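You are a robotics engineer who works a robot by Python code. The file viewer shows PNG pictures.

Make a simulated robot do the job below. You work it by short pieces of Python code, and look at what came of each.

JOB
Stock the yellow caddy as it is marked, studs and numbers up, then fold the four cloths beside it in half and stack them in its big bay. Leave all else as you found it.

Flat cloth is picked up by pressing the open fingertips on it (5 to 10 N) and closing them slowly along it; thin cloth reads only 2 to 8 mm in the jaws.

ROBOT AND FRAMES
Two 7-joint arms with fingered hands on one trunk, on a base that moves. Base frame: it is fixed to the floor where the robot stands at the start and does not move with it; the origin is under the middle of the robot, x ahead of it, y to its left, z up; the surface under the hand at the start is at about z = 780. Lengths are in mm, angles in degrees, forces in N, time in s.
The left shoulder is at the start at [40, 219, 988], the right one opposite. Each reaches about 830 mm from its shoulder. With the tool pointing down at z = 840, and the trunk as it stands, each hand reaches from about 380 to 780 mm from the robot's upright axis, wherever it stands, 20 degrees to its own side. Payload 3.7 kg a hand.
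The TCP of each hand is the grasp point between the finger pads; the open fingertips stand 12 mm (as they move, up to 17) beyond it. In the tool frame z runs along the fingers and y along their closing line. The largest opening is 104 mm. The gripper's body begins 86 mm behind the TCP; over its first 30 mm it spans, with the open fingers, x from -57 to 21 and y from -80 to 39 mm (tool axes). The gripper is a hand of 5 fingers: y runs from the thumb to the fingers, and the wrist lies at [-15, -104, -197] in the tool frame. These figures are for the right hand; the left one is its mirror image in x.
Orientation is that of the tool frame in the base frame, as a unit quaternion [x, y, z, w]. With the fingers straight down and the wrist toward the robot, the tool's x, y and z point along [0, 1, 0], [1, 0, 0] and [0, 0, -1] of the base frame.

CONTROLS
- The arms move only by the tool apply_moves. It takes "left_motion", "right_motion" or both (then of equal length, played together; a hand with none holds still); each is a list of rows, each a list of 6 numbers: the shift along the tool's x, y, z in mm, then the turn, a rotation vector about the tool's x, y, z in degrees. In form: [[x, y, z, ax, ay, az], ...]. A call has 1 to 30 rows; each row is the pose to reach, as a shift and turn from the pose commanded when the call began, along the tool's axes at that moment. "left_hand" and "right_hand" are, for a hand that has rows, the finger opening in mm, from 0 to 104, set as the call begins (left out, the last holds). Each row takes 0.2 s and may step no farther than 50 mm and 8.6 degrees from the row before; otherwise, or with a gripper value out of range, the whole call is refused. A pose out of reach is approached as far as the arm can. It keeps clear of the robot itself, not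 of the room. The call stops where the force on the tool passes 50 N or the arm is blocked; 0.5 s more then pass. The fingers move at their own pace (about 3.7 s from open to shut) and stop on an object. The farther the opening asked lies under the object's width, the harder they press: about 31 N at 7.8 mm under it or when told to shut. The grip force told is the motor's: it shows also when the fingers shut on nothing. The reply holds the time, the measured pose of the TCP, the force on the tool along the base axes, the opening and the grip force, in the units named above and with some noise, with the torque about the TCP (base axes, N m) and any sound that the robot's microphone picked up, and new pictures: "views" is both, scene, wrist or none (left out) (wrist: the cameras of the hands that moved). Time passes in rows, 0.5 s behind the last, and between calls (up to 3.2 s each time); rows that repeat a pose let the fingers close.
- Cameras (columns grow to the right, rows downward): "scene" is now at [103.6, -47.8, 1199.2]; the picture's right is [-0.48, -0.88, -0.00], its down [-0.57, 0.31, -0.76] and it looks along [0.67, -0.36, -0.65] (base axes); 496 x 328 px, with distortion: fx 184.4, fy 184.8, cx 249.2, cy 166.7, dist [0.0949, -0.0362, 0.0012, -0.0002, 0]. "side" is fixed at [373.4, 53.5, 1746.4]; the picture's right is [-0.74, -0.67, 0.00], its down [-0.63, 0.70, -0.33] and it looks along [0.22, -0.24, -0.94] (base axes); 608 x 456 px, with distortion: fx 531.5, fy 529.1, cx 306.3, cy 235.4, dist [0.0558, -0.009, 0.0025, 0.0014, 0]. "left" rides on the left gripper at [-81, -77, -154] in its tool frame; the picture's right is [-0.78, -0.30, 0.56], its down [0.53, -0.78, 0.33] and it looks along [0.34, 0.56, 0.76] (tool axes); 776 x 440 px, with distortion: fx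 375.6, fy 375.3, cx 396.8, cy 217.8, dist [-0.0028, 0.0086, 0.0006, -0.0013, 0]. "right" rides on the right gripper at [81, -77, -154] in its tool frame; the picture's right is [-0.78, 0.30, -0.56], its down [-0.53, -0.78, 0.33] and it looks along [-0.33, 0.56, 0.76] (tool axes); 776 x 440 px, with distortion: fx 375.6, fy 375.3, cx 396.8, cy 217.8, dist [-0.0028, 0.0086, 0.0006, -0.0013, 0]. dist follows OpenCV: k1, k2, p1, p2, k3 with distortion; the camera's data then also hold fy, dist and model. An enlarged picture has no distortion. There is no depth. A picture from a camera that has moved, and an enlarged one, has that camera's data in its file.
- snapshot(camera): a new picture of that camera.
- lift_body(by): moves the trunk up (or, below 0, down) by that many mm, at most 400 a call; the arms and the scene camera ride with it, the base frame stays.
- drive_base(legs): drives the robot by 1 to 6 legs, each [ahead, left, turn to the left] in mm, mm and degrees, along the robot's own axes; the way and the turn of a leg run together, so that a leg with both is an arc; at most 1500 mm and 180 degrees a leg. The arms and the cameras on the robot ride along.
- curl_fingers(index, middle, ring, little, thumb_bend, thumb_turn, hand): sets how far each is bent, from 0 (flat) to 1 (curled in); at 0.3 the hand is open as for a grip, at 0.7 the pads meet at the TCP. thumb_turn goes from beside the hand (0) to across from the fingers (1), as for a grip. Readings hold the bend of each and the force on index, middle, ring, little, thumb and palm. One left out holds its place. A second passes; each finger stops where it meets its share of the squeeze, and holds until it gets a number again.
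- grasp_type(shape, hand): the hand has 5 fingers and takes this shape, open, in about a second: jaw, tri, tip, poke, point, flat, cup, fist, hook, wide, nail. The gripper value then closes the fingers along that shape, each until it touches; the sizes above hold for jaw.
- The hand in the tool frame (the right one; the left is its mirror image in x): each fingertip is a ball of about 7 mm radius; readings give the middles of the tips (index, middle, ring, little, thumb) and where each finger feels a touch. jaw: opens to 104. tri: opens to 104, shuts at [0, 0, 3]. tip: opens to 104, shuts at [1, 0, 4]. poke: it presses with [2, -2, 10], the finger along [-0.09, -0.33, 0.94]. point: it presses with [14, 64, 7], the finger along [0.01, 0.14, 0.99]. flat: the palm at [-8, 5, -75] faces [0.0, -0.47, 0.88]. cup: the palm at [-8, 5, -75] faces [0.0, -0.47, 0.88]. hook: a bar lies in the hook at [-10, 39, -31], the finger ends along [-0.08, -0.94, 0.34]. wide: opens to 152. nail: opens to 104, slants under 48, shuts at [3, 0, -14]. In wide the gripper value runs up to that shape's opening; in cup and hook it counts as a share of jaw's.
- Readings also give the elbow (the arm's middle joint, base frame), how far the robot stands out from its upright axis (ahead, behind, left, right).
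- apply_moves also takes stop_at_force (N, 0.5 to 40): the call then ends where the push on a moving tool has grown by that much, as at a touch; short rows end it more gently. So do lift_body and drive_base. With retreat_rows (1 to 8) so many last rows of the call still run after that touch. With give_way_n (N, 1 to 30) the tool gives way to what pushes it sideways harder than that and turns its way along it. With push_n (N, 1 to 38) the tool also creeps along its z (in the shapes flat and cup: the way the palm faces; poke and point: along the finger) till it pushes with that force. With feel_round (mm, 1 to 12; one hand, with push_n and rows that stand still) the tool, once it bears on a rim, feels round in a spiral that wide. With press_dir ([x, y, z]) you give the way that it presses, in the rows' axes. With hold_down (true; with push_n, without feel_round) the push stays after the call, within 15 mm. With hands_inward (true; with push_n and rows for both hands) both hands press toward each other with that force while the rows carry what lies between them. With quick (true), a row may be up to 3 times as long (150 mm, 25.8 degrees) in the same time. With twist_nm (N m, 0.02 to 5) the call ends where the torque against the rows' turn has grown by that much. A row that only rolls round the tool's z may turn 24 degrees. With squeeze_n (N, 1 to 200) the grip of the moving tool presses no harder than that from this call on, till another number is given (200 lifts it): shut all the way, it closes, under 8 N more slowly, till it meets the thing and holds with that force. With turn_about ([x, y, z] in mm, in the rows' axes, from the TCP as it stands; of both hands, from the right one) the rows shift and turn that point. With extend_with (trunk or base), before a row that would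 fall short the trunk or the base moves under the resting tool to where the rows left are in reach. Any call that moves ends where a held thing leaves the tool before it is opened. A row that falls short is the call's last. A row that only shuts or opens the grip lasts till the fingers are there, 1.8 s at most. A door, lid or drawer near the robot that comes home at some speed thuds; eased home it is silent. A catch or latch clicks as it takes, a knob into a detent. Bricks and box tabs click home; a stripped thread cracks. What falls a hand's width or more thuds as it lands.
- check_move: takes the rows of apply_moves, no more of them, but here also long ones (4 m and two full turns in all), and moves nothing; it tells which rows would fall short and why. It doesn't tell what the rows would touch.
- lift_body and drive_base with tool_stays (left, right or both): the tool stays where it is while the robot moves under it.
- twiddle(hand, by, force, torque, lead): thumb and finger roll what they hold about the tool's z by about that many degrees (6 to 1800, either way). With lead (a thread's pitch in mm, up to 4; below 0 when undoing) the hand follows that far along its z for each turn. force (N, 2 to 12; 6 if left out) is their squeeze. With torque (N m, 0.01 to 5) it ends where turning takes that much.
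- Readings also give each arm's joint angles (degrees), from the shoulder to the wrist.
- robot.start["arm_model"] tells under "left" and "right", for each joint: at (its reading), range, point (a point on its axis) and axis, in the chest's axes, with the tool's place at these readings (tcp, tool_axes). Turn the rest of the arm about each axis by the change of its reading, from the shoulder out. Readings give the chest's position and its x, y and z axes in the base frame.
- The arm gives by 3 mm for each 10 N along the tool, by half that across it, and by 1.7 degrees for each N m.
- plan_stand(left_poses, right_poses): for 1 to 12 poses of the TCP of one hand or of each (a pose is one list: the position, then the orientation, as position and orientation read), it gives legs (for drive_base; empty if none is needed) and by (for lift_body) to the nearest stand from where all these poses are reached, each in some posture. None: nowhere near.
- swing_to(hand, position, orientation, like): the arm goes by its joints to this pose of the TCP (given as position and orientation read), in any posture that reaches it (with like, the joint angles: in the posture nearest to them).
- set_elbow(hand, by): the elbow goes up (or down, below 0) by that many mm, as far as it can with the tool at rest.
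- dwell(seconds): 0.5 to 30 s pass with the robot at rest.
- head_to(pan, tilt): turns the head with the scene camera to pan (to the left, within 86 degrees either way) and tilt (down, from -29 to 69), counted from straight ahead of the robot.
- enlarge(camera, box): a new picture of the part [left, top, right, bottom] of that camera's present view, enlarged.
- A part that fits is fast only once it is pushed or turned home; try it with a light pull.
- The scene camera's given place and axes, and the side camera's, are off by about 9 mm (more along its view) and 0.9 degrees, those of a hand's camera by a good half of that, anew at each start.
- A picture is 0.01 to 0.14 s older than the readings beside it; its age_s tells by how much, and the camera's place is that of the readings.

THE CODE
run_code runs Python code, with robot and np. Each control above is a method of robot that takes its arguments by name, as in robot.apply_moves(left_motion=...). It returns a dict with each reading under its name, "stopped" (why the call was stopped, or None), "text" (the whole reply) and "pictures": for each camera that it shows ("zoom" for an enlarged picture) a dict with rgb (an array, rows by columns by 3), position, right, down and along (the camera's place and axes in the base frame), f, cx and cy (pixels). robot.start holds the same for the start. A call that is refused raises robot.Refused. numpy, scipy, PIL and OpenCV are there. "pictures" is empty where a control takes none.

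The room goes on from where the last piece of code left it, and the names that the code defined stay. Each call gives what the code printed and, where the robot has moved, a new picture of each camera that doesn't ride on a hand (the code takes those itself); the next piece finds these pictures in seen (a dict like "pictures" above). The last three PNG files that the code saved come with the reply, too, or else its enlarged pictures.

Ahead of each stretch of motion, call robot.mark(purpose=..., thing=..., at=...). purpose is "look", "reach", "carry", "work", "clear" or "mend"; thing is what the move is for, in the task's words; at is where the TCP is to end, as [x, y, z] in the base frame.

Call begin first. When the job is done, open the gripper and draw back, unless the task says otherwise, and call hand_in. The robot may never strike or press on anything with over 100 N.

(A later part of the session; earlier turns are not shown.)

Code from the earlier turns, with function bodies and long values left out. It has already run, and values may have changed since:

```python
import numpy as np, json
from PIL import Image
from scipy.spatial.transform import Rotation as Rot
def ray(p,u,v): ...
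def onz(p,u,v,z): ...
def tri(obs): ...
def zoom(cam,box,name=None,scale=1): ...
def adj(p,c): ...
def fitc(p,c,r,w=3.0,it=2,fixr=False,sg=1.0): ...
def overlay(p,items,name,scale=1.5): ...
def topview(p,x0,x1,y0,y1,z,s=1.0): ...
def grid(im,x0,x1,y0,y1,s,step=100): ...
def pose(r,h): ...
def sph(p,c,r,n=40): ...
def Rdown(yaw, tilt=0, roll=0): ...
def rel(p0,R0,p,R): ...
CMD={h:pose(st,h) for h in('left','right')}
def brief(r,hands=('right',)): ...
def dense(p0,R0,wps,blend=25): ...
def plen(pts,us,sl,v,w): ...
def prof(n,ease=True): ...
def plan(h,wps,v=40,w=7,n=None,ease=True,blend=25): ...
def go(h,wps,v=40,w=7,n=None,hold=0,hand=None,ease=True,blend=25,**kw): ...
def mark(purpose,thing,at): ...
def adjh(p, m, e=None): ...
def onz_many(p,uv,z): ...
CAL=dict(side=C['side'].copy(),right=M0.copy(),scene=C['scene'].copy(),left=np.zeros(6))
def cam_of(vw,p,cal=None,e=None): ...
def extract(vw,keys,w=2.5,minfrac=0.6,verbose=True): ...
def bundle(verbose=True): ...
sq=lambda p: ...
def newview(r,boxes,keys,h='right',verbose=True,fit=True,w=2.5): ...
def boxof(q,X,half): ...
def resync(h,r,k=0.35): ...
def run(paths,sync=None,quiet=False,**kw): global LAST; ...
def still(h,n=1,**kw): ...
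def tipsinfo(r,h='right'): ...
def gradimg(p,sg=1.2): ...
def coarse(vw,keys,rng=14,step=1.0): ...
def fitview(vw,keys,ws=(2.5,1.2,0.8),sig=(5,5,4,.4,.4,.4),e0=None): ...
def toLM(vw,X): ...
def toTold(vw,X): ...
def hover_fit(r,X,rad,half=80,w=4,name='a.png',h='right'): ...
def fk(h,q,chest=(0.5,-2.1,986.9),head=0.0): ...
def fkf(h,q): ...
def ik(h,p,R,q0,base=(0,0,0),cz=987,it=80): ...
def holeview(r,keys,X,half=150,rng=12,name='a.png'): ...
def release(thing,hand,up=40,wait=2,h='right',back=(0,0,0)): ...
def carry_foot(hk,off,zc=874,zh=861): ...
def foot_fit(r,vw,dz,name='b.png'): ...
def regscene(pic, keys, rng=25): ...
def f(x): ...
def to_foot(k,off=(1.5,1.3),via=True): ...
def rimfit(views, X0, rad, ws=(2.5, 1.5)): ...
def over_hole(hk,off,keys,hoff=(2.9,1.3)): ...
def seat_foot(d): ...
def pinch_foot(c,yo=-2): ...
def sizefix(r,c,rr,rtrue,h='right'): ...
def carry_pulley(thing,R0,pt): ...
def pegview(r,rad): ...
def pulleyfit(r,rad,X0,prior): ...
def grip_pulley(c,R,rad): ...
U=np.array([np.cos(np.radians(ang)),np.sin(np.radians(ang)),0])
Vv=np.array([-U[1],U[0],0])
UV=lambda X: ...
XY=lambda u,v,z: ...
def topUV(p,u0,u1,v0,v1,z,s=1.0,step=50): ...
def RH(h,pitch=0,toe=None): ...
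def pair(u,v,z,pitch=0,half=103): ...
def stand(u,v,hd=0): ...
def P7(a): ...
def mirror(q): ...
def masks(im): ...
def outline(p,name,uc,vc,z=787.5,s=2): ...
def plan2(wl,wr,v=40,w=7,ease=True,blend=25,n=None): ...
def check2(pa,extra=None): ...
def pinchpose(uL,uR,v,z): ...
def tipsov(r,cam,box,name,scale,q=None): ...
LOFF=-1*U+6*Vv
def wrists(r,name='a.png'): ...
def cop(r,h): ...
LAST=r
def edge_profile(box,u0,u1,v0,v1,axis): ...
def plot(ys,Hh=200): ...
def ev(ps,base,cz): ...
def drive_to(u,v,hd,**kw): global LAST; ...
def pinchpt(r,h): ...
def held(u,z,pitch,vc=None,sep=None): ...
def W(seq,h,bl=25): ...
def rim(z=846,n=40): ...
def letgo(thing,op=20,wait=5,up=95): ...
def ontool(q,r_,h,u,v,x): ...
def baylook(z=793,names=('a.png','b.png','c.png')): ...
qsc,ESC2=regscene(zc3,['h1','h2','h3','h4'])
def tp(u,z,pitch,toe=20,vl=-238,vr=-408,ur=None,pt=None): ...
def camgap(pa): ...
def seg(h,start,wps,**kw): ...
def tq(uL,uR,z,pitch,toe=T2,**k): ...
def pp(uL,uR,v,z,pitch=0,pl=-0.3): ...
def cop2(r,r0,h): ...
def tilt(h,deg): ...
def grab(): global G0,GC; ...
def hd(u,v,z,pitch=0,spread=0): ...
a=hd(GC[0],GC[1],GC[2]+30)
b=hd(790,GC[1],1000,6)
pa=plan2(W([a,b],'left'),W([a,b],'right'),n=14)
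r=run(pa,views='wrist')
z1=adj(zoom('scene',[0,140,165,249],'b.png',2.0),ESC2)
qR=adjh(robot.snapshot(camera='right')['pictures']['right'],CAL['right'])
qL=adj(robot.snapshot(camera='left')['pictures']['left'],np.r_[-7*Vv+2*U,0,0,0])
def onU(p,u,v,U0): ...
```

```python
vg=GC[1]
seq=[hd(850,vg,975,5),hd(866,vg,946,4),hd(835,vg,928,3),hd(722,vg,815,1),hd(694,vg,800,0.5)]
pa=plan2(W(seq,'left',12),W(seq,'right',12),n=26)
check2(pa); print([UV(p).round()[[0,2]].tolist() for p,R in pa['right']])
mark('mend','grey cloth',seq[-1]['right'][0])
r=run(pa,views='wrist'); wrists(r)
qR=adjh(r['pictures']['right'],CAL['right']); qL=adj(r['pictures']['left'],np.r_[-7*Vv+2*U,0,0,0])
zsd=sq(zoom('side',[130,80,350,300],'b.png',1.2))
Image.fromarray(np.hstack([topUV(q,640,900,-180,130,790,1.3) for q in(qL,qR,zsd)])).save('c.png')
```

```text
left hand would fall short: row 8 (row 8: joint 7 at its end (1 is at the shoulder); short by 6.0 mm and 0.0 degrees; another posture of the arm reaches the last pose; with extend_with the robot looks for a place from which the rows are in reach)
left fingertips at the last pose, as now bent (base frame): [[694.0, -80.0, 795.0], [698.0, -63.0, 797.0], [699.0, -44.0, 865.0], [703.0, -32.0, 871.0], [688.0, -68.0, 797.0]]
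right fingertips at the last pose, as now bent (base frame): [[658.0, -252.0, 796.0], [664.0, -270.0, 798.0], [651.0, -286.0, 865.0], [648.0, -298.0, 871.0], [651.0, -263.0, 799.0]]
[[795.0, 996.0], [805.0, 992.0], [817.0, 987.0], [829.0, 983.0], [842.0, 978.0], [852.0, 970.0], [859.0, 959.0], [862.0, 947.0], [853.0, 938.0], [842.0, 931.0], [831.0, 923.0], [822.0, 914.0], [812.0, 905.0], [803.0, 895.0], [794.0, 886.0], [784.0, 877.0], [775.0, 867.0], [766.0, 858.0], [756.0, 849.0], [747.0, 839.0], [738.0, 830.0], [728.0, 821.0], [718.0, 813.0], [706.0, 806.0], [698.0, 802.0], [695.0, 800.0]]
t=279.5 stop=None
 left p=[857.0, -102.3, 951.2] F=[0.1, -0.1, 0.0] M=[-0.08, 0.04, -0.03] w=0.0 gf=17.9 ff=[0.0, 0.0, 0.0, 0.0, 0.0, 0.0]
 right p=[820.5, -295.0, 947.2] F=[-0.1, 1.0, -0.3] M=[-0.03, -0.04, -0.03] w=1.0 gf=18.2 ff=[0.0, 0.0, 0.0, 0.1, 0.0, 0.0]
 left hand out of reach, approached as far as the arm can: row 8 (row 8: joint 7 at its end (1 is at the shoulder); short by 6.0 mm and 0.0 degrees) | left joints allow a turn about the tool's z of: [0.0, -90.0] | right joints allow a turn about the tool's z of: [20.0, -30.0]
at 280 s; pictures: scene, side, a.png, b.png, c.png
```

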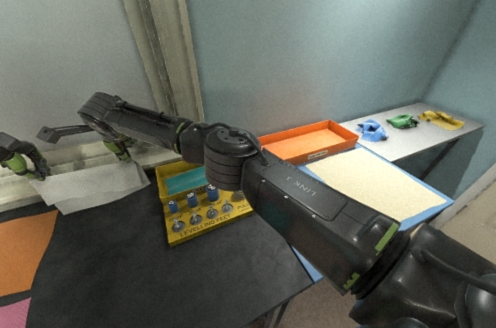

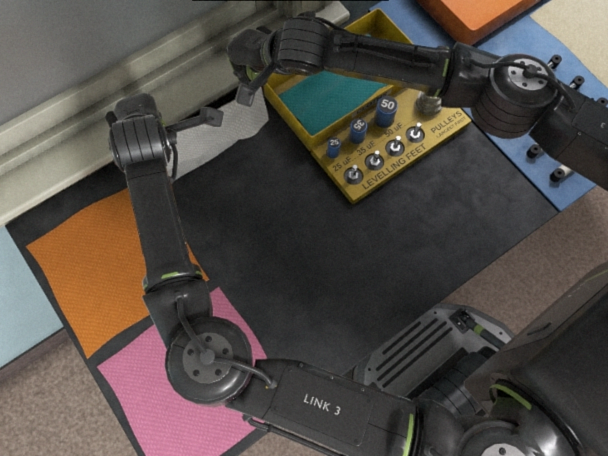

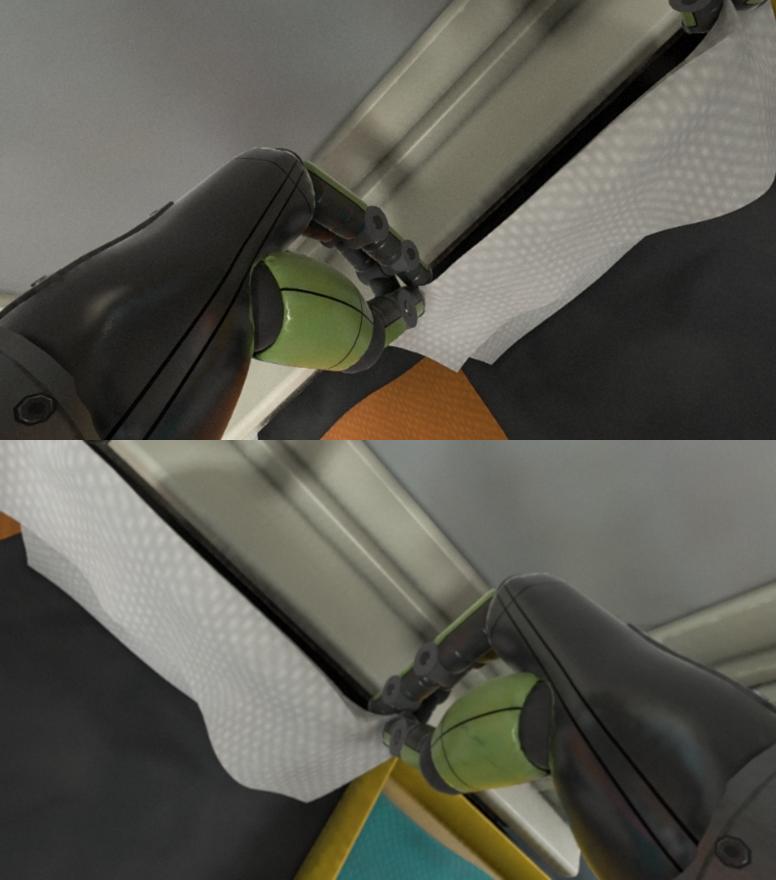

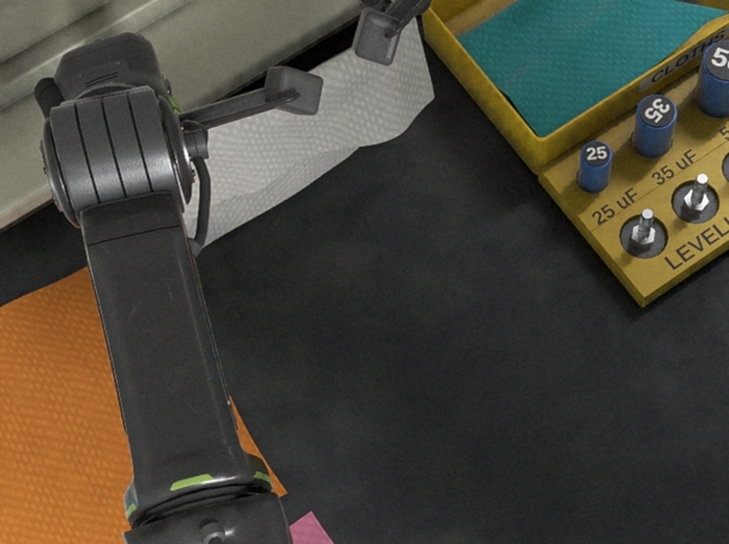

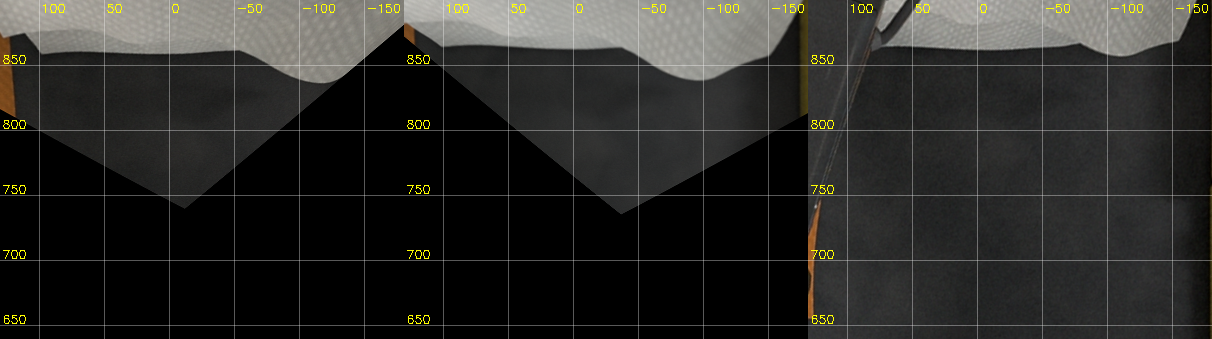

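```python
def ok2(pa,extra=None):
    t=robot.check_move(**{h+'_motion':[[float(x) for x in rel(*CMD[h],*a)] for a in pa[h]+([extra[h]] if extra else [])] for h in pa})['text']
    if not t.startswith('every row'): print(t); raise SystemExit('not in reach')
seq=[hd(825,vg,926,3),hd(775,vg,885,2),hd(715,vg,818,1),hd(684,vg,800,0.5)]
pa=plan2(W(seq,'left',12),W(seq,'right',12),n=18)
ok2(pa)
mark('mend','grey cloth',seq[-1]['right'][0])
r=run(pa,views='wrist'); wrists(r)
def tablelook(u0,u1,v0,v1,box,z=790,s=1.3):
    qR=adjh(robot.snapshot(camera='right')['pictures']['right'],CAL['right']); qL=adj(robot.snapshot(camera='left')['pictures']['left'],np.r_[-7*Vv+2*U,0,0,0])
    Image.fromarray(np.vstack([qL['rgb'],qR['rgb']])).save('a.png')
    zsd=sq(zoom('side',box,'b.png',1.2))
    Image.fromarray(np.hstack([topUV(q,u0,u1,v0,v1,z,s) for q in(qL,qR,zsd)])).save('c.png'); return qL,qR,zsd
_=tablelook(620,900,-180,130,[130,80,350,300])
```

```text
t=284.1 stop=None
 left p=[683.4, -68.9, 799.4] F=[-0.1, -0.9, 0.7] M=[-0.06, 0.04, -0.01] w=0.0 gf=17.9 ff=[0.0, 0.0, 0.0, 0.1, 0.0, 0.1]
 right p=[643.6, -259.3, 800.4] F=[0.3, 0.7, 2.8] M=[-0.04, 0.01, -0.05] w=1.0 gf=18.1 ff=[0.1, 0.0, 0.0, 0.0, 0.0, 0.1]
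 left joints allow a turn about the tool's z of: [10.0, -330.0] | right joints allow a turn about the tool's z of: [70.0, -120.0]
at 284 s; pictures: scene, side, a.png, b.png, c.png
```

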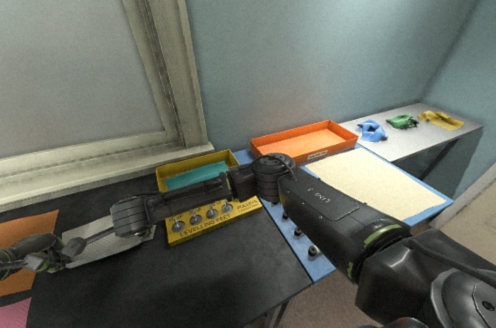

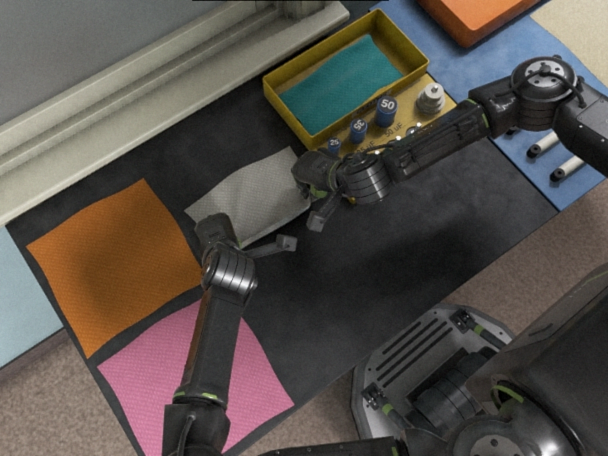

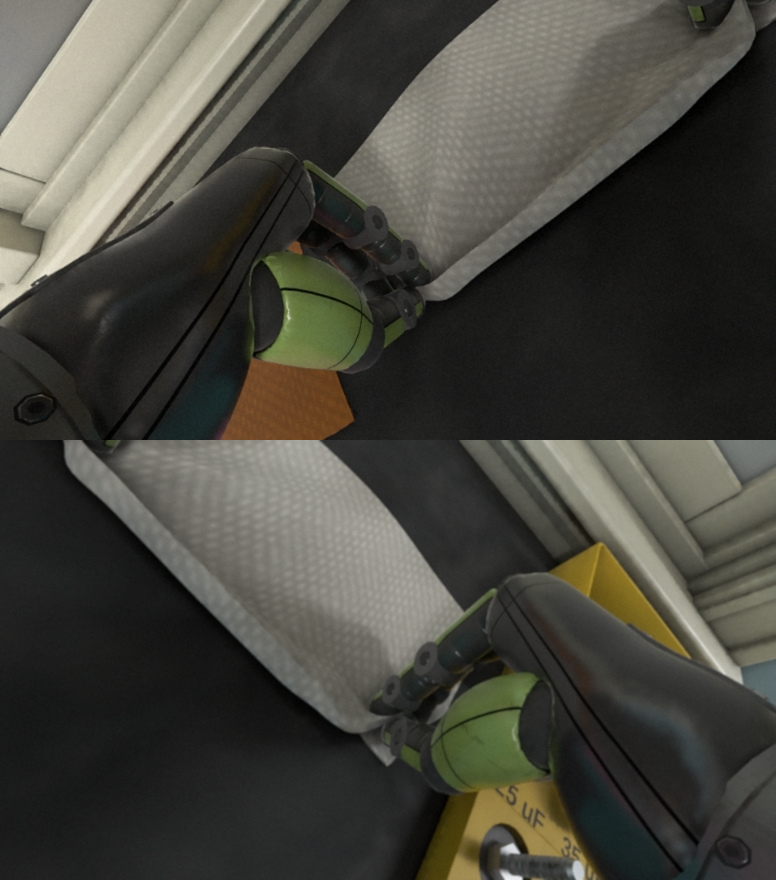

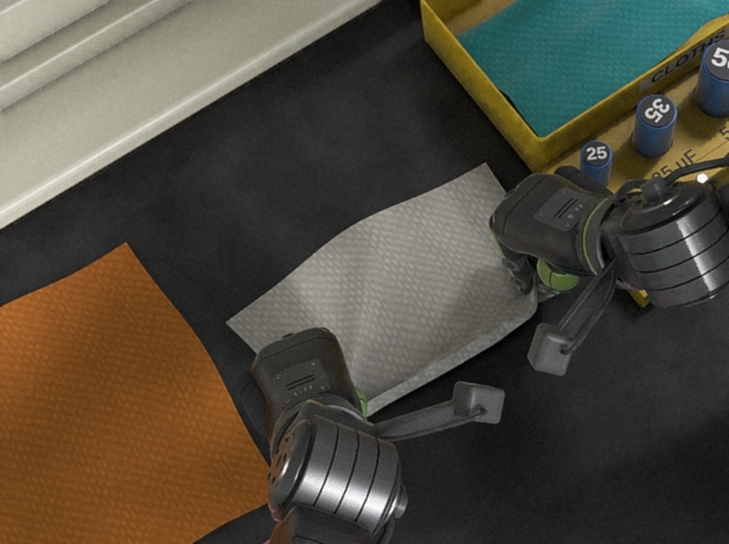

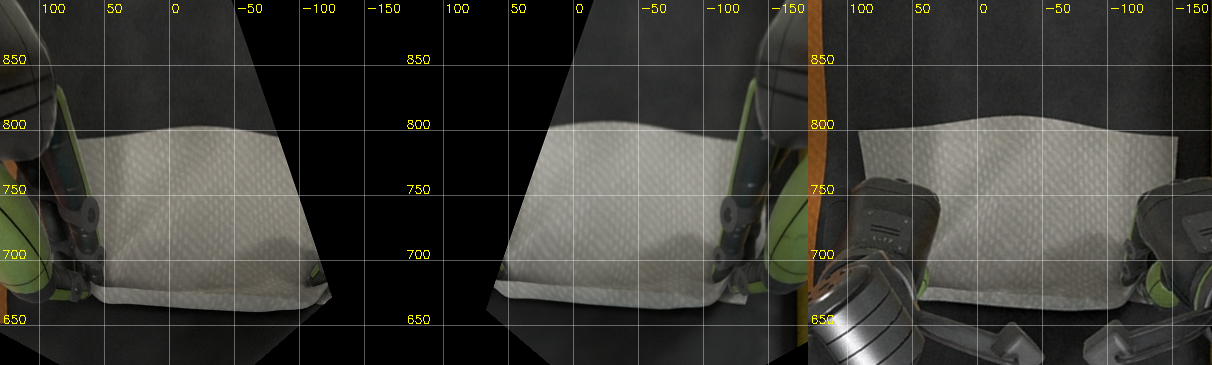

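```python
a=hd(684,vg,803,0.5); b=hd(682,vg,814,0.5)
pa={h:[a[h]]*4+seg(h,a[h],[b[h]],n=3) for h in a}
ok2(pa); mark('mend','grey cloth',b['right'][0])
r=run(pa,left_hand=26,right_hand=26)
_=tablelook(620,900,-180,130,[130,80,350,300])
```

```text
t=286.7 stop=None
 left p=[682.1, -65.9, 814.5] F=[0.3, 0.4, -0.2] M=[-0.06, 0.02, -0.03] w=26.1 gf=0.1 ff=[0.1, 0.0, 0.0, 0.0, 0.1, 0.1]
 right p=[642.4, -258.0, 813.5] F=[-0.2, 0.2, 0.4] M=[-0.02, 0.0, -0.02] w=26.7 gf=0.1 ff=[0.1, 0.1, 0.0, 0.0, 0.1, 0.0]
 left joints allow a turn about the tool's z of: [10.0, -330.0] | right joints allow a turn about the tool's z of: [80.0, -120.0]
at 287 s; pictures: scene, side, a.png, b.png, c.png
```

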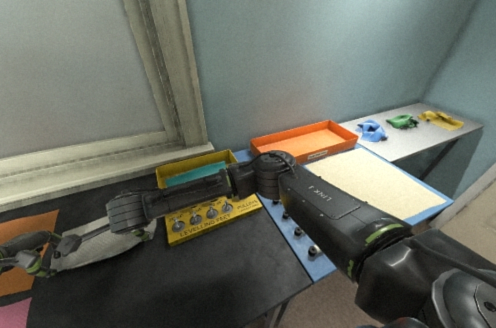

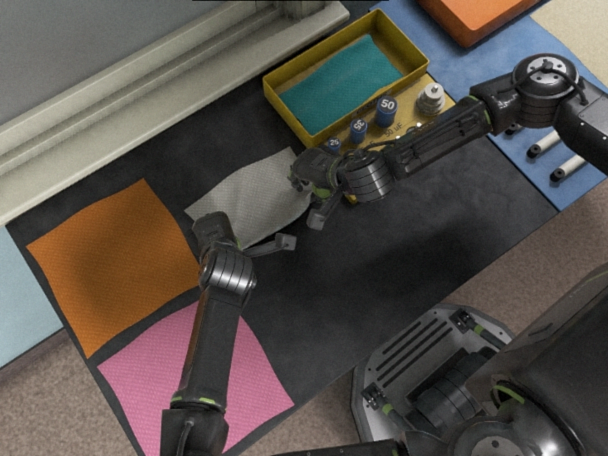

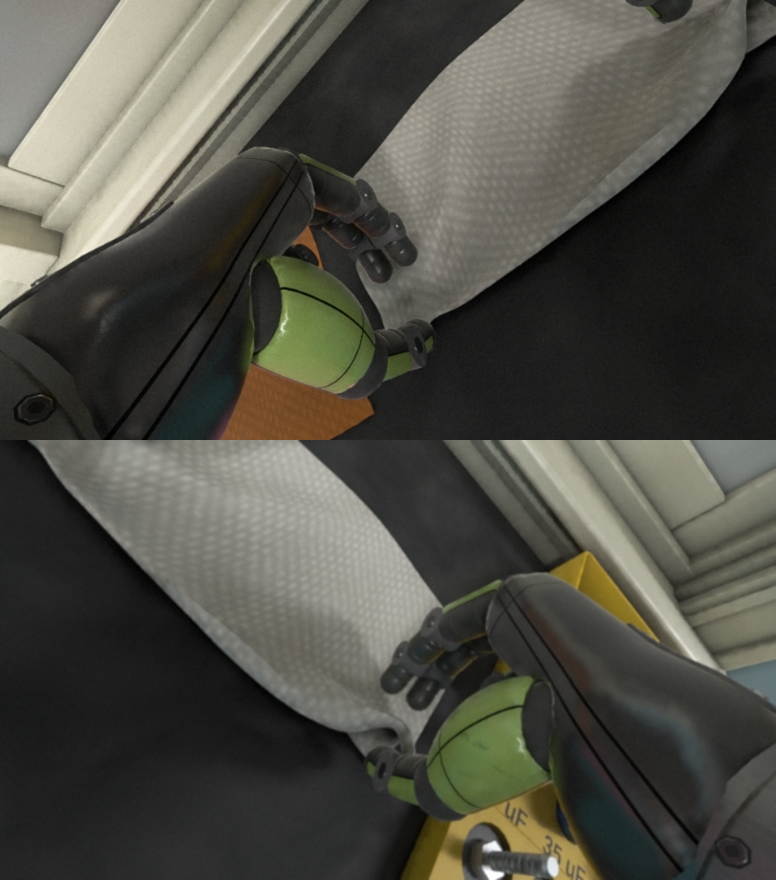

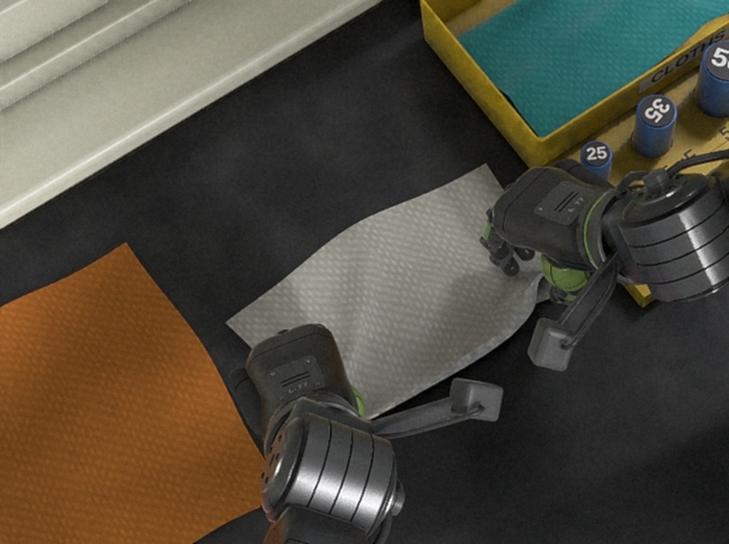

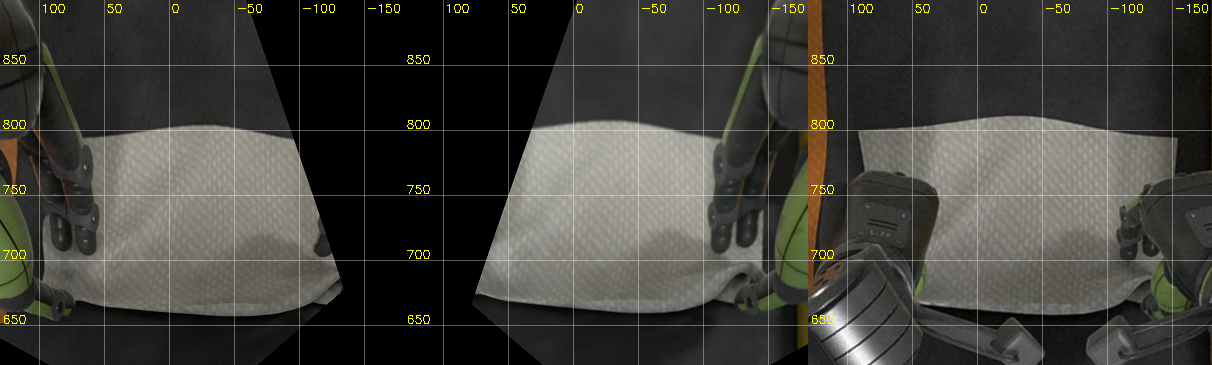

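```python
a=zoom('left',[320,180,560,400]); b=zoom('right',[260,180,500,400]); 
Image.fromarray(np.hstack([a['rgb'],b['rgb']])).save('a.png'); print(a['rgb'].shape)
z1=adj(zoom('scene',[35,200,165,286],'b.png',2.0),ESC2)
z2=sq(zoom('side',[175,135,335,265],'c.png',1.6))
```

```text
(443, 776, 3)
at 287 s; pictures: a.png, b.png, c.png
```

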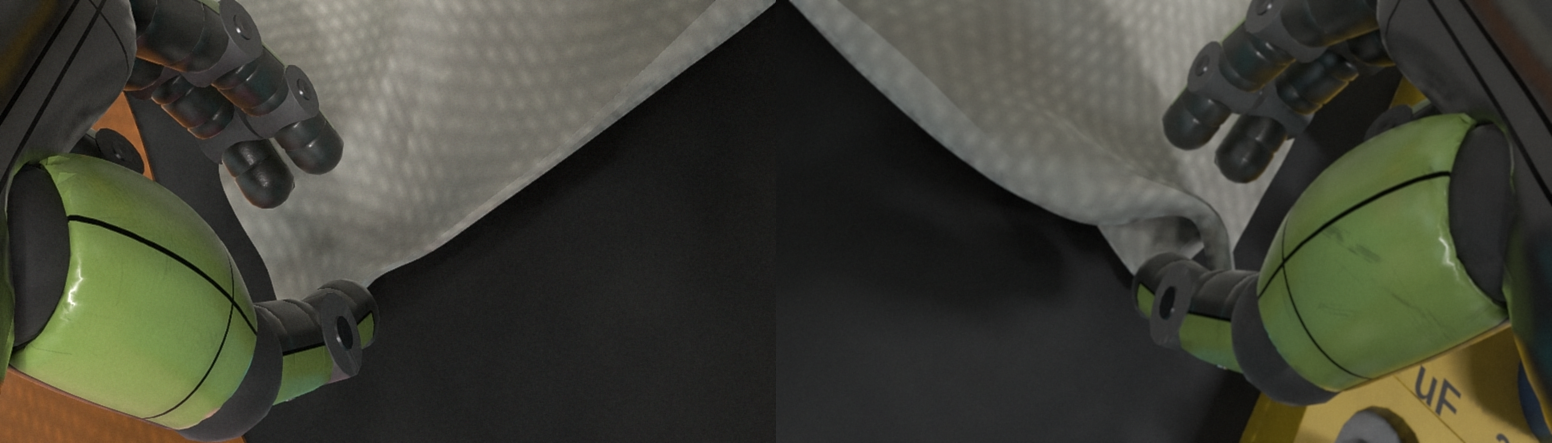

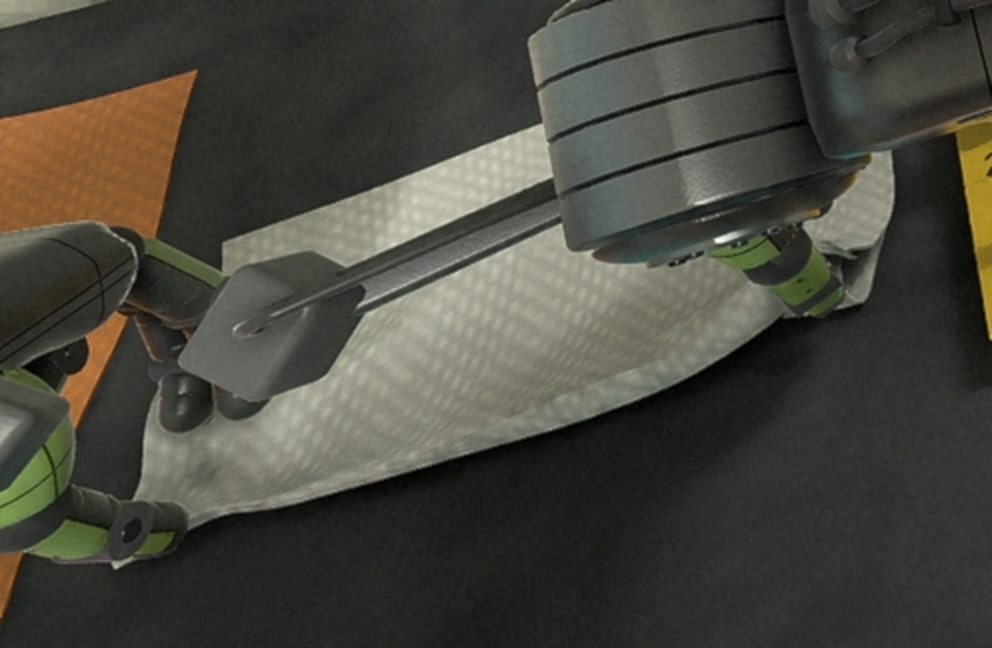

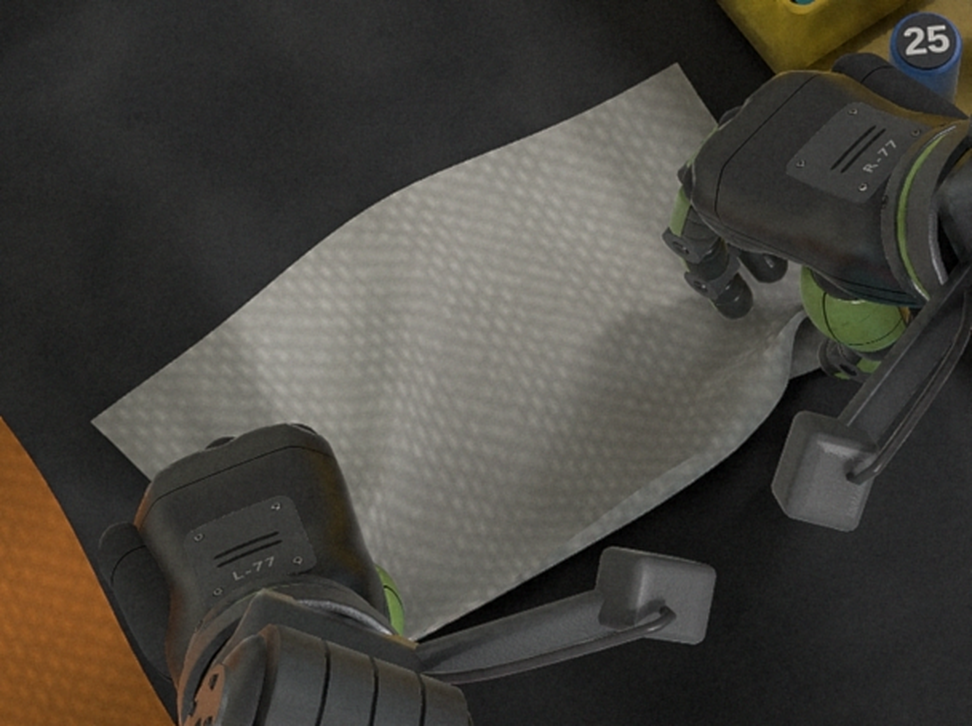

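```python
TL,TR=7,16
def pq(uL,uR,v,z,pitch=0,pl=0.7,pr=0.5,half=95):
    return {'left':(XY(uL,v+half,z-0.5)+LOFF,RH('left',pitch+pl,TL)),'right':(XY(uR,v-half,z)+[1.2,1.5,0],RH('right',pitch+pr,TR))}
vg=-29
s1=pq(745,742,vg,818); s2=pq(756,752,vg,799); s3=pq(870,868,vg,795)
pa=plan2(W([s1,s2],'left',12),W([s1,s2],'right',12),n=7); camgap(pa)
st={h:seg(h,s2[h],[s3[h]],n=18) for h in pa}
check2({h:pa[h]+st[h] for h in pa})
```

```text
[(62, 159, 159), (61, 157, 160), (61, 155, 161), (61, 153, 162), (61, 151, 162), (61, 151, 163), (61, 151, 163)]
left hand would fall short: row 25 (row 25: joint 7 at its end (1 is at the shoulder); short by 3.0 mm and 0.0 degrees; another posture of the arm reaches the last pose; with extend_with the robot looks for a place from which the rows are in reach)
right hand would fall short: row 22, 23, 24, 25 (row 22: joint 2 at its end (1 is at the shoulder); short by 5.0 mm and 0.0 degrees; no clear posture reaches the last pose from here; it does with the base 100.0 mm ahead and 0.0 to the left; with extend_with the robot looks for a place from which the rows are in reach)
left fingertips at the last pose, as now bent (base frame): [[882.0, -122.0, 790.0], [887.0, -106.0, 790.0], [866.0, -82.0, 849.0], [869.0, -71.0, 856.0], [846.0, -101.0, 791.0]]
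right fingertips at the last pose, as now bent (base frame): [[844.0, -288.0, 791.0], [845.0, -306.0, 791.0], [819.0, -324.0, 850.0], [819.0, -335.0, 857.0], [804.0, -300.0, 792.0]]
at 287 s; pictures: scene, side
```

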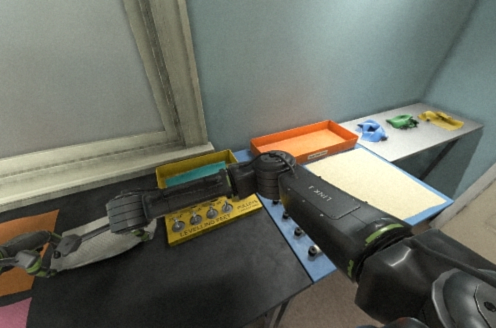

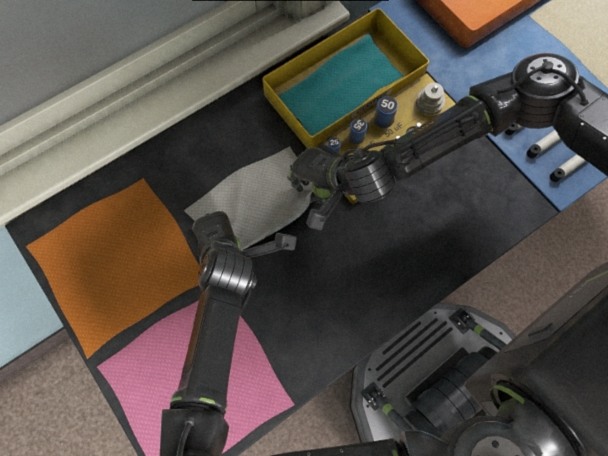

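```python
s1=pq(726,724,vg,818); s2=pq(737,735,vg,800); s3=pq(848,845,vg,797)
pa=plan2(W([s1,s2],'left',12),W([s1,s2],'right',12),n=6)
st={h:seg(h,s2[h],[s3[h]],n=16) for h in pa}
ok2({h:pa[h]+st[h]+[pq(848,845,vg,793)[h]] for h in pa})
mark('mend','grey cloth',s3['right'][0])
r=run(pa)
pa={h:[CMD[h]]*3+seg(h,CMD[h],[s3[h]],n=16) for h in pa}
r=run(pa,push_n=4)
_=tablelook(620,940,-180,130,[130,80,350,300])
```

```text
t=288.3 stop=None
 left p=[735.3, -81.3, 799.6] F=[0.1, 0.4, 0.1] M=[-0.05, 0.02, -0.01] w=26.1 gf=0.0 ff=[0.0, 0.0, 0.1, 0.0, 0.0, 0.1]
 right p=[695.2, -271.4, 800.0] F=[-0.3, -0.1, 0.3] M=[0.02, -0.01, 0.01] w=26.7 gf=0.0 ff=[0.0, 0.0, 0.0, 0.0, 0.1, 0.1]
 left joints allow a turn about the tool's z of: [10.0, -140.0] | right joints allow a turn about the tool's z of: [60.0, -80.0]
t=292.7 stop=None
 left p=[842.8, -103.7, 793.8] F=[-1.5, 1.0, 3.1] M=[-0.04, 0.12, -0.03] w=27.4 gf=6.7 ff=[0.0, 0.0, 0.1, 0.0, 0.0, 0.0]
 right p=[802.5, -292.0, 794.1] F=[-2.3, 0.5, 4.9] M=[0.02, 0.18, 0.0] w=25.7 gf=0.1 ff=[0.0, 0.0, 0.0, 0.1, 4.5, 0.0]
 left joints allow a turn about the tool's z of: [0.0, -70.0] | right joints allow a turn about the tool's z of: [10.0, -10.0]
at 293 s; pictures: scene, side, a.png, b.png, c.png
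```

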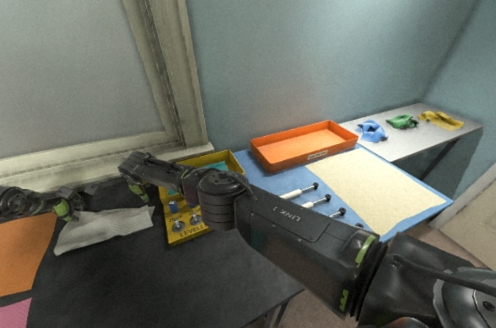

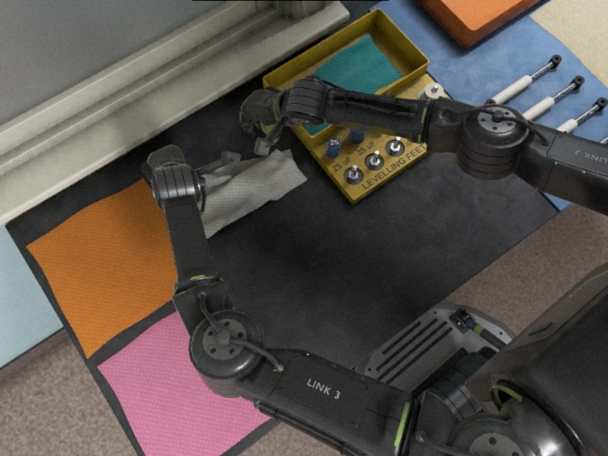

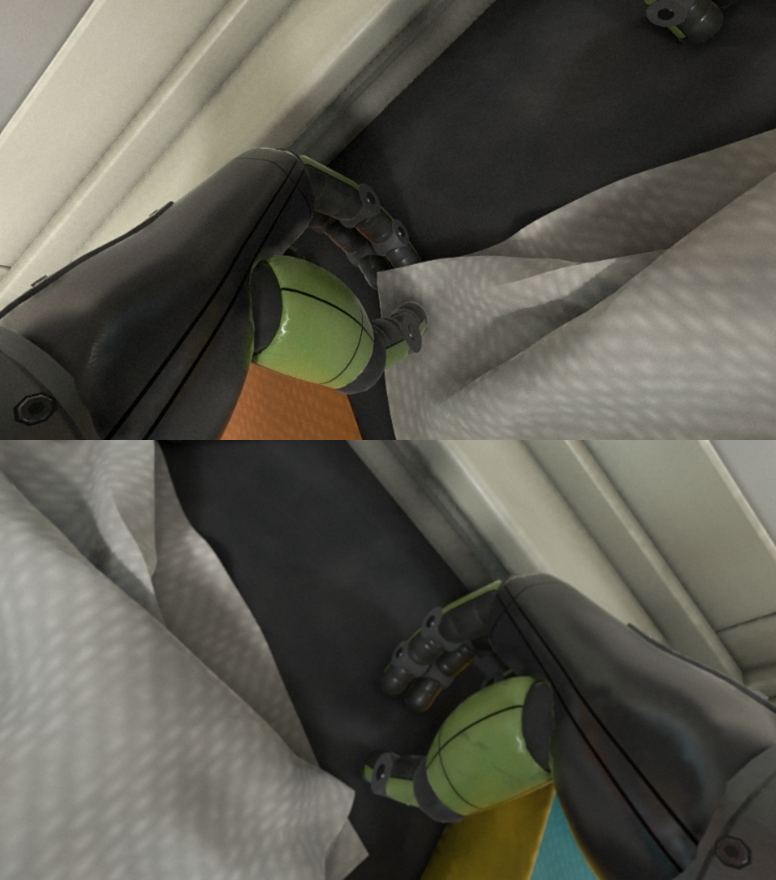

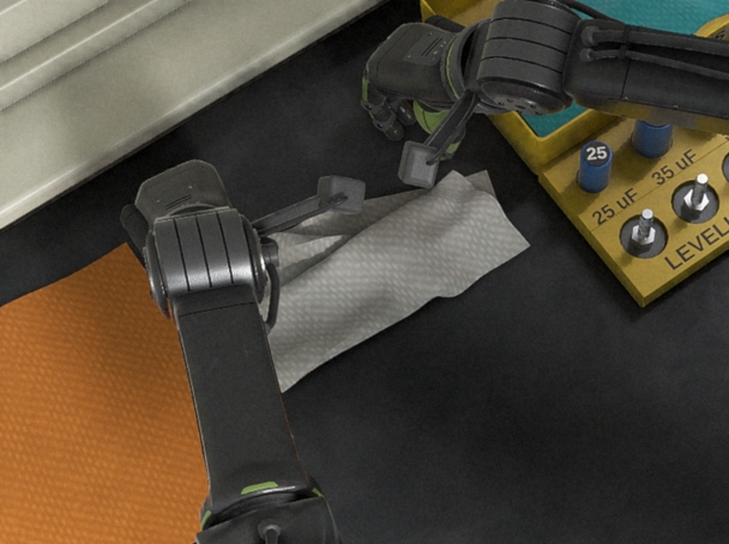

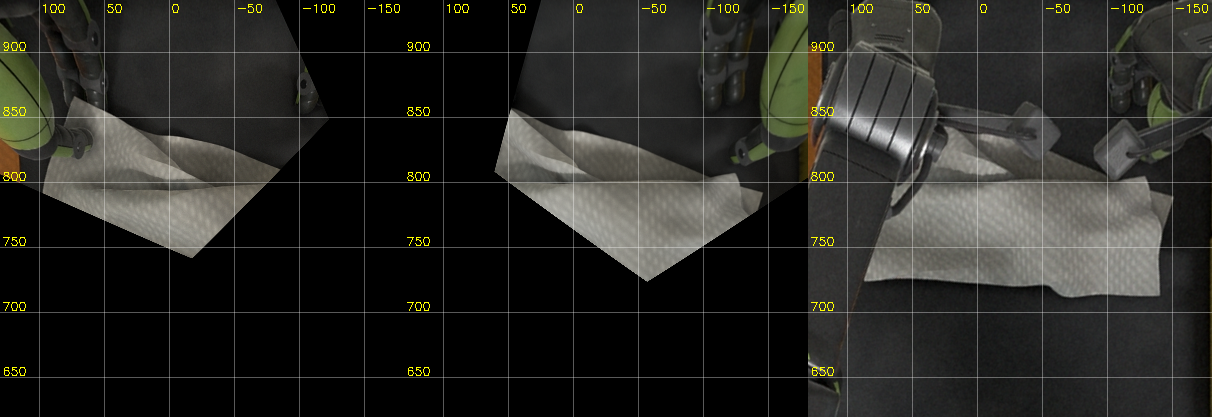

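```python
qa=adj(zoom('left',[330,200,700,410]),np.r_[-7*Vv+2*U,0,0,0]); qb=adjh(zoom('right',[130,230,500,440]),CAL['right'])
Image.fromarray(np.vstack([qa['rgb'],qb['rgb']])).save('a.png'); print(qa['rgb'].shape)
z1=adj(zoom('scene',[40,180,170,266],'b.png',2.0),ESC2)
z2=sq(zoom('side',[170,125,330,255],'c.png',1.6))
for h in('left','right'):
    p,R=pose(LAST,h); print(h,[UV(p+R.apply(LAST[h+'_fingertips'][i])).round(1) for i in(0,1,4)])
```

```text
(443, 776, 3)
left [array([864.4,  61.5, 788.9]), array([867.5,  78.9, 789.9]), array([827.4,  74.7, 792.1])]
right [array([ 862.8, -106.5,  790.2]), array([ 867.5, -124.1,  790.1]), array([ 822.9, -126.3,  790.1])]
at 293 s; pictures: a.png, b.png, c.png
```

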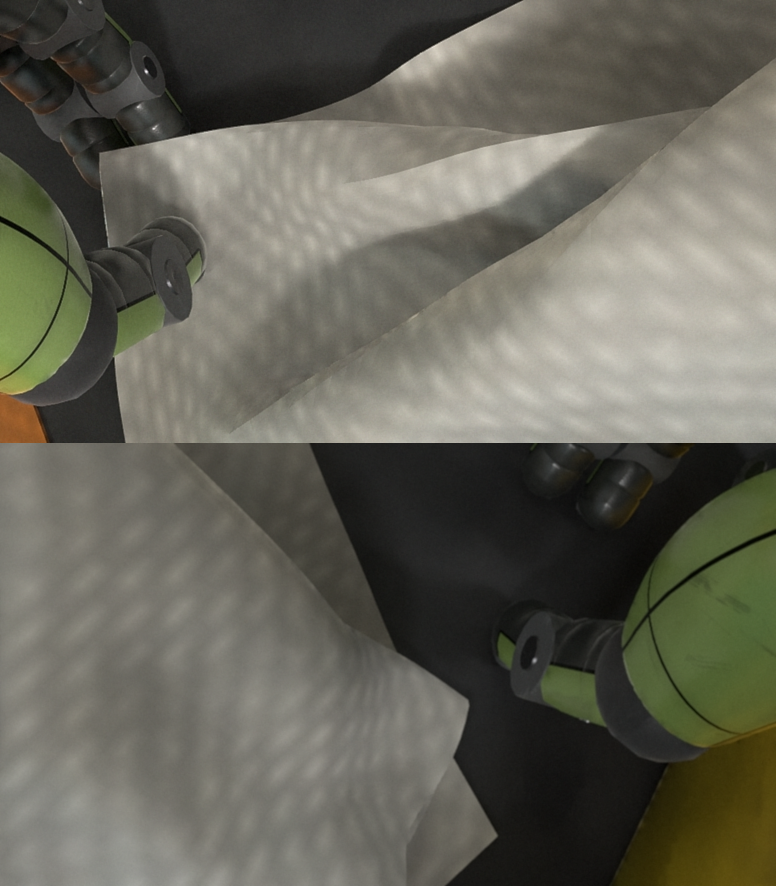

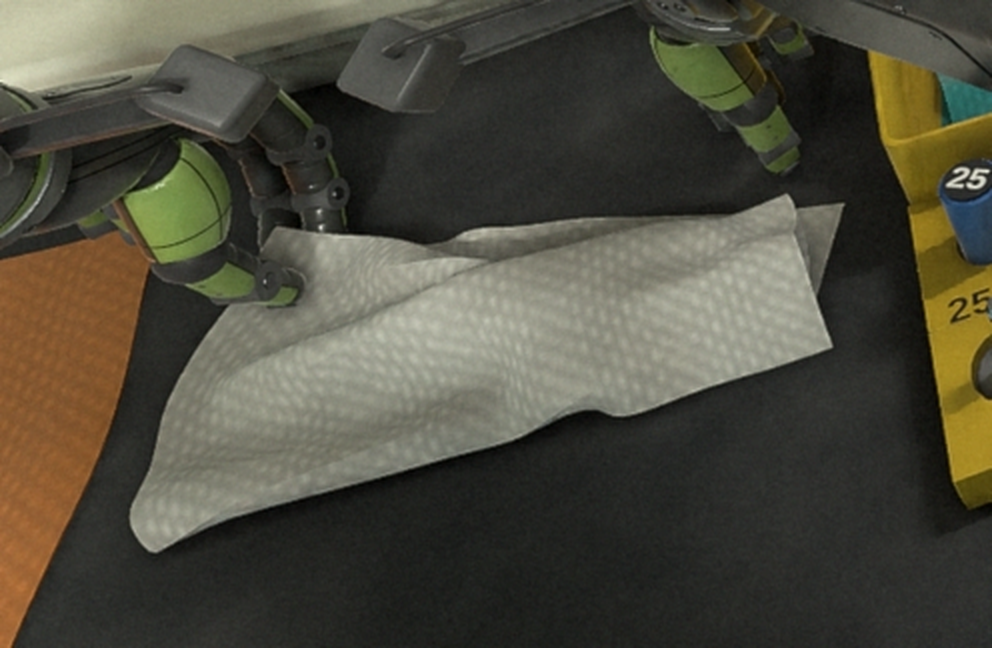

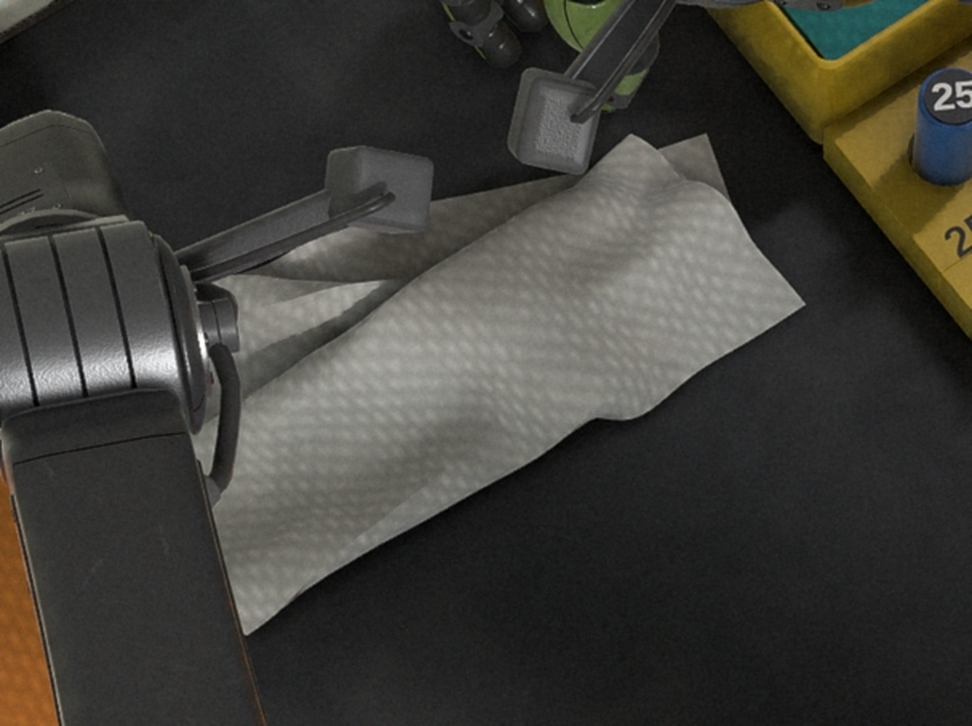

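```python
print(z1['rgb'].shape,z2['rgb'].shape)
S=lambda u,v:(z1,u/2,v/2); D=lambda u,v:(z2,u/1.6,v/1.6)
for n,obs in dict(nearR=[S(830,347),D(804,304)],tipR=[S(790,196),D(633,134),(qb,468,702-443)],farR=[S(843,204),D(706,134),(qb,497,836-443)],tipL=[S(277,227),(qa,100,152)],notch=[S(590,409),D(598,418)],wrL=[S(215,385),(qa,228,432)]).items():
    X,res=tri(obs); print(n,UV(X).round(1),res)
for uv in [(155,552),(132,512),(150,450),(175,385),(215,320),(262,250)]:
    print(uv,[UV(onz(z1,uv[0]/2,uv[1]/2,z)).round(0)[:2].tolist() for z in(788,798,808)])
for uv in [(200,530),(350,480),(500,445)]:
    print(uv,[UV(onz(z1,uv[0]/2,uv[1]/2,z)).round(0)[:2].tolist() for z in(788,798,808)])
for uv in [(248,634),(400,540),(520,470)]:
    print('side',uv,[UV(onz(z2,uv[0]/1.6,uv[1]/1.6,z)).round(0)[:2].tolist() for z in(788,798,808)])
print('ridge')
for uv in [(260,388),(350,330),(420,275),(500,222),(585,175)]:
    print('side',uv,[UV(onz(z2,uv[0]/1.6,uv[1]/1.6,z)).round(0)[:2].tolist() for z in(798,808,818)])
for uv in [(280,350),(380,305),(490,262),(600,237),(700,220)]:
    print('scene',uv,[UV(onz(z1,uv[0]/2,uv[1]/2,z)).round(0)[:2].tolist() for z in(798,808,818)])
```

```text
(324, 496, 3) (454, 608, 3)
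nearR [ 713.4 -140.   787.2] [0.4, 0.4]
tipR [ 809.2 -129.1  780.2] [1.0, 2.7, 2.2]
farR [ 793.1 -150.9  781.2] [1.0, 2.3, 1.6]
tipL [855.3  62.9 806.3] [1.1, 1.1]
notch [717.7 -54.7 793.9] [0.3, 0.3]
wrL [794.   77.  788.5] [4.1, 4.1]
(155, 552) [[724.0, 88.0], [716.0, 81.0], [708.0, 75.0]]
(132, 512) [[746.0, 99.0], [737.0, 92.0], [729.0, 85.0]]
(150, 450) [[773.0, 99.0], [764.0, 92.0], [755.0, 85.0]]
(175, 385) [[802.0, 96.0], [792.0, 90.0], [783.0, 83.0]]
(215, 320) [[831.0, 88.0], [821.0, 81.0], [810.0, 75.0]]
(262, 250) [[864.0, 77.0], [853.0, 71.0], [842.0, 64.0]]
(200, 530) [[727.0, 75.0], [719.0, 69.0], [711.0, 62.0]]
(350, 480) [[727.0, 28.0], [719.0, 23.0], [711.0, 17.0]]
(500, 445) [[720.0, -21.0], [712.0, -26.0], [704.0, -31.0]]
side (248, 634) [[725.0, 86.0], [721.0, 86.0], [717.0, 87.0]]
side (400, 540) [[723.0, 25.0], [719.0, 26.0], [715.0, 27.0]]
side (520, 470) [[720.0, -23.0], [716.0, -21.0], [712.0, -20.0]]
ridge
side (260, 388) [[795.0, 35.0], [790.0, 35.0], [785.0, 36.0]]
side (350, 330) [[795.0, -3.0], [790.0, -2.0], [785.0, -0.0]]
side (420, 275) [[798.0, -34.0], [793.0, -33.0], [789.0, -31.0]]
side (500, 222) [[799.0, -69.0], [794.0, -67.0], [789.0, -65.0]]
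side (585, 175) [[796.0, -104.0], [792.0, -101.0], [787.0, -99.0]]
scene (280, 350) [[794.0, 56.0], [784.0, 49.0], [774.0, 43.0]]
scene (380, 305) [[801.0, 22.0], [792.0, 17.0], [782.0, 12.0]]
scene (490, 262) [[807.0, -16.0], [797.0, -21.0], [787.0, -26.0]]
scene (600, 237) [[802.0, -58.0], [792.0, -62.0], [782.0, -66.0]]
scene (700, 220) [[794.0, -97.0], [784.0, -100.0], [775.0, -103.0]]
at 293 s; pictures: none, as the robot has not moved
```

```python
vg=-26
l0,r0=CMD['left'],CMD['right']
s1=pq(812,800,vg,832,half=90); s2=pq(790,767,vg,818,half=90)
pa=plan2([(l0[0]+[0,0,34]+2*U,l0[1],14)]+W([s1,s2],'left',14),[(r0[0]+[0,0,32]-3*U,r0[1],14)]+W([s1,s2],'right',14),n=9)
camgap(pa); ok2(pa,pq(790,767,vg,793,half=90))
mark('mend','grey cloth',s2['right'][0])
r=run(pa,left_hand=31,right_hand=31); r0_=r
for h in('left','right'):
    p,R=pose(LAST,h); print(h,[UV(p+R.apply(LAST[h+'_fingertips'][i])).round(1) for i in(0,1,4)])
_=tablelook(660,900,-180,130,[150,100,340,280],z=797)
```

```text
[(60, 150, 162), (60, 149, 162), (61, 147, 161), (59, 143, 159), (57, 140, 156), (56, 138, 155), (57, 137, 155), (58, 136, 155), (58, 136, 155)]
t=295.5 stop=None
 left p=[786.9, -93.9, 816.2] F=[0.2, 0.1, 0.2] M=[-0.01, 0.04, -0.01] w=30.7 gf=0.1 ff=[0.0, 0.1, 0.0, 0.0, 0.0, 0.0]
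 right p=[727.1, -271.0, 814.5] F=[-0.1, 0.3, 0.4] M=[-0.04, 0.02, -0.02] w=30.4 gf=0.1 ff=[0.0, 0.0, 0.1, 0.0, 0.0, 0.0]
 left joints allow a turn about the tool's z of: [10.0, -110.0] | right joints allow a turn about the tool's z of: [50.0, -70.0]
left [array([811.1,  58.8, 811.7]), array([813.2,  76.8, 813.3]), array([767.3,  72.9, 812.9])]
right [array([ 787.8, -100.3,  810.8]), array([ 790.9, -118.1,  811.3]), array([ 744.7, -121.7,  811. ])]
at 296 s; pictures: scene, side, a.png, b.png, c.png
```

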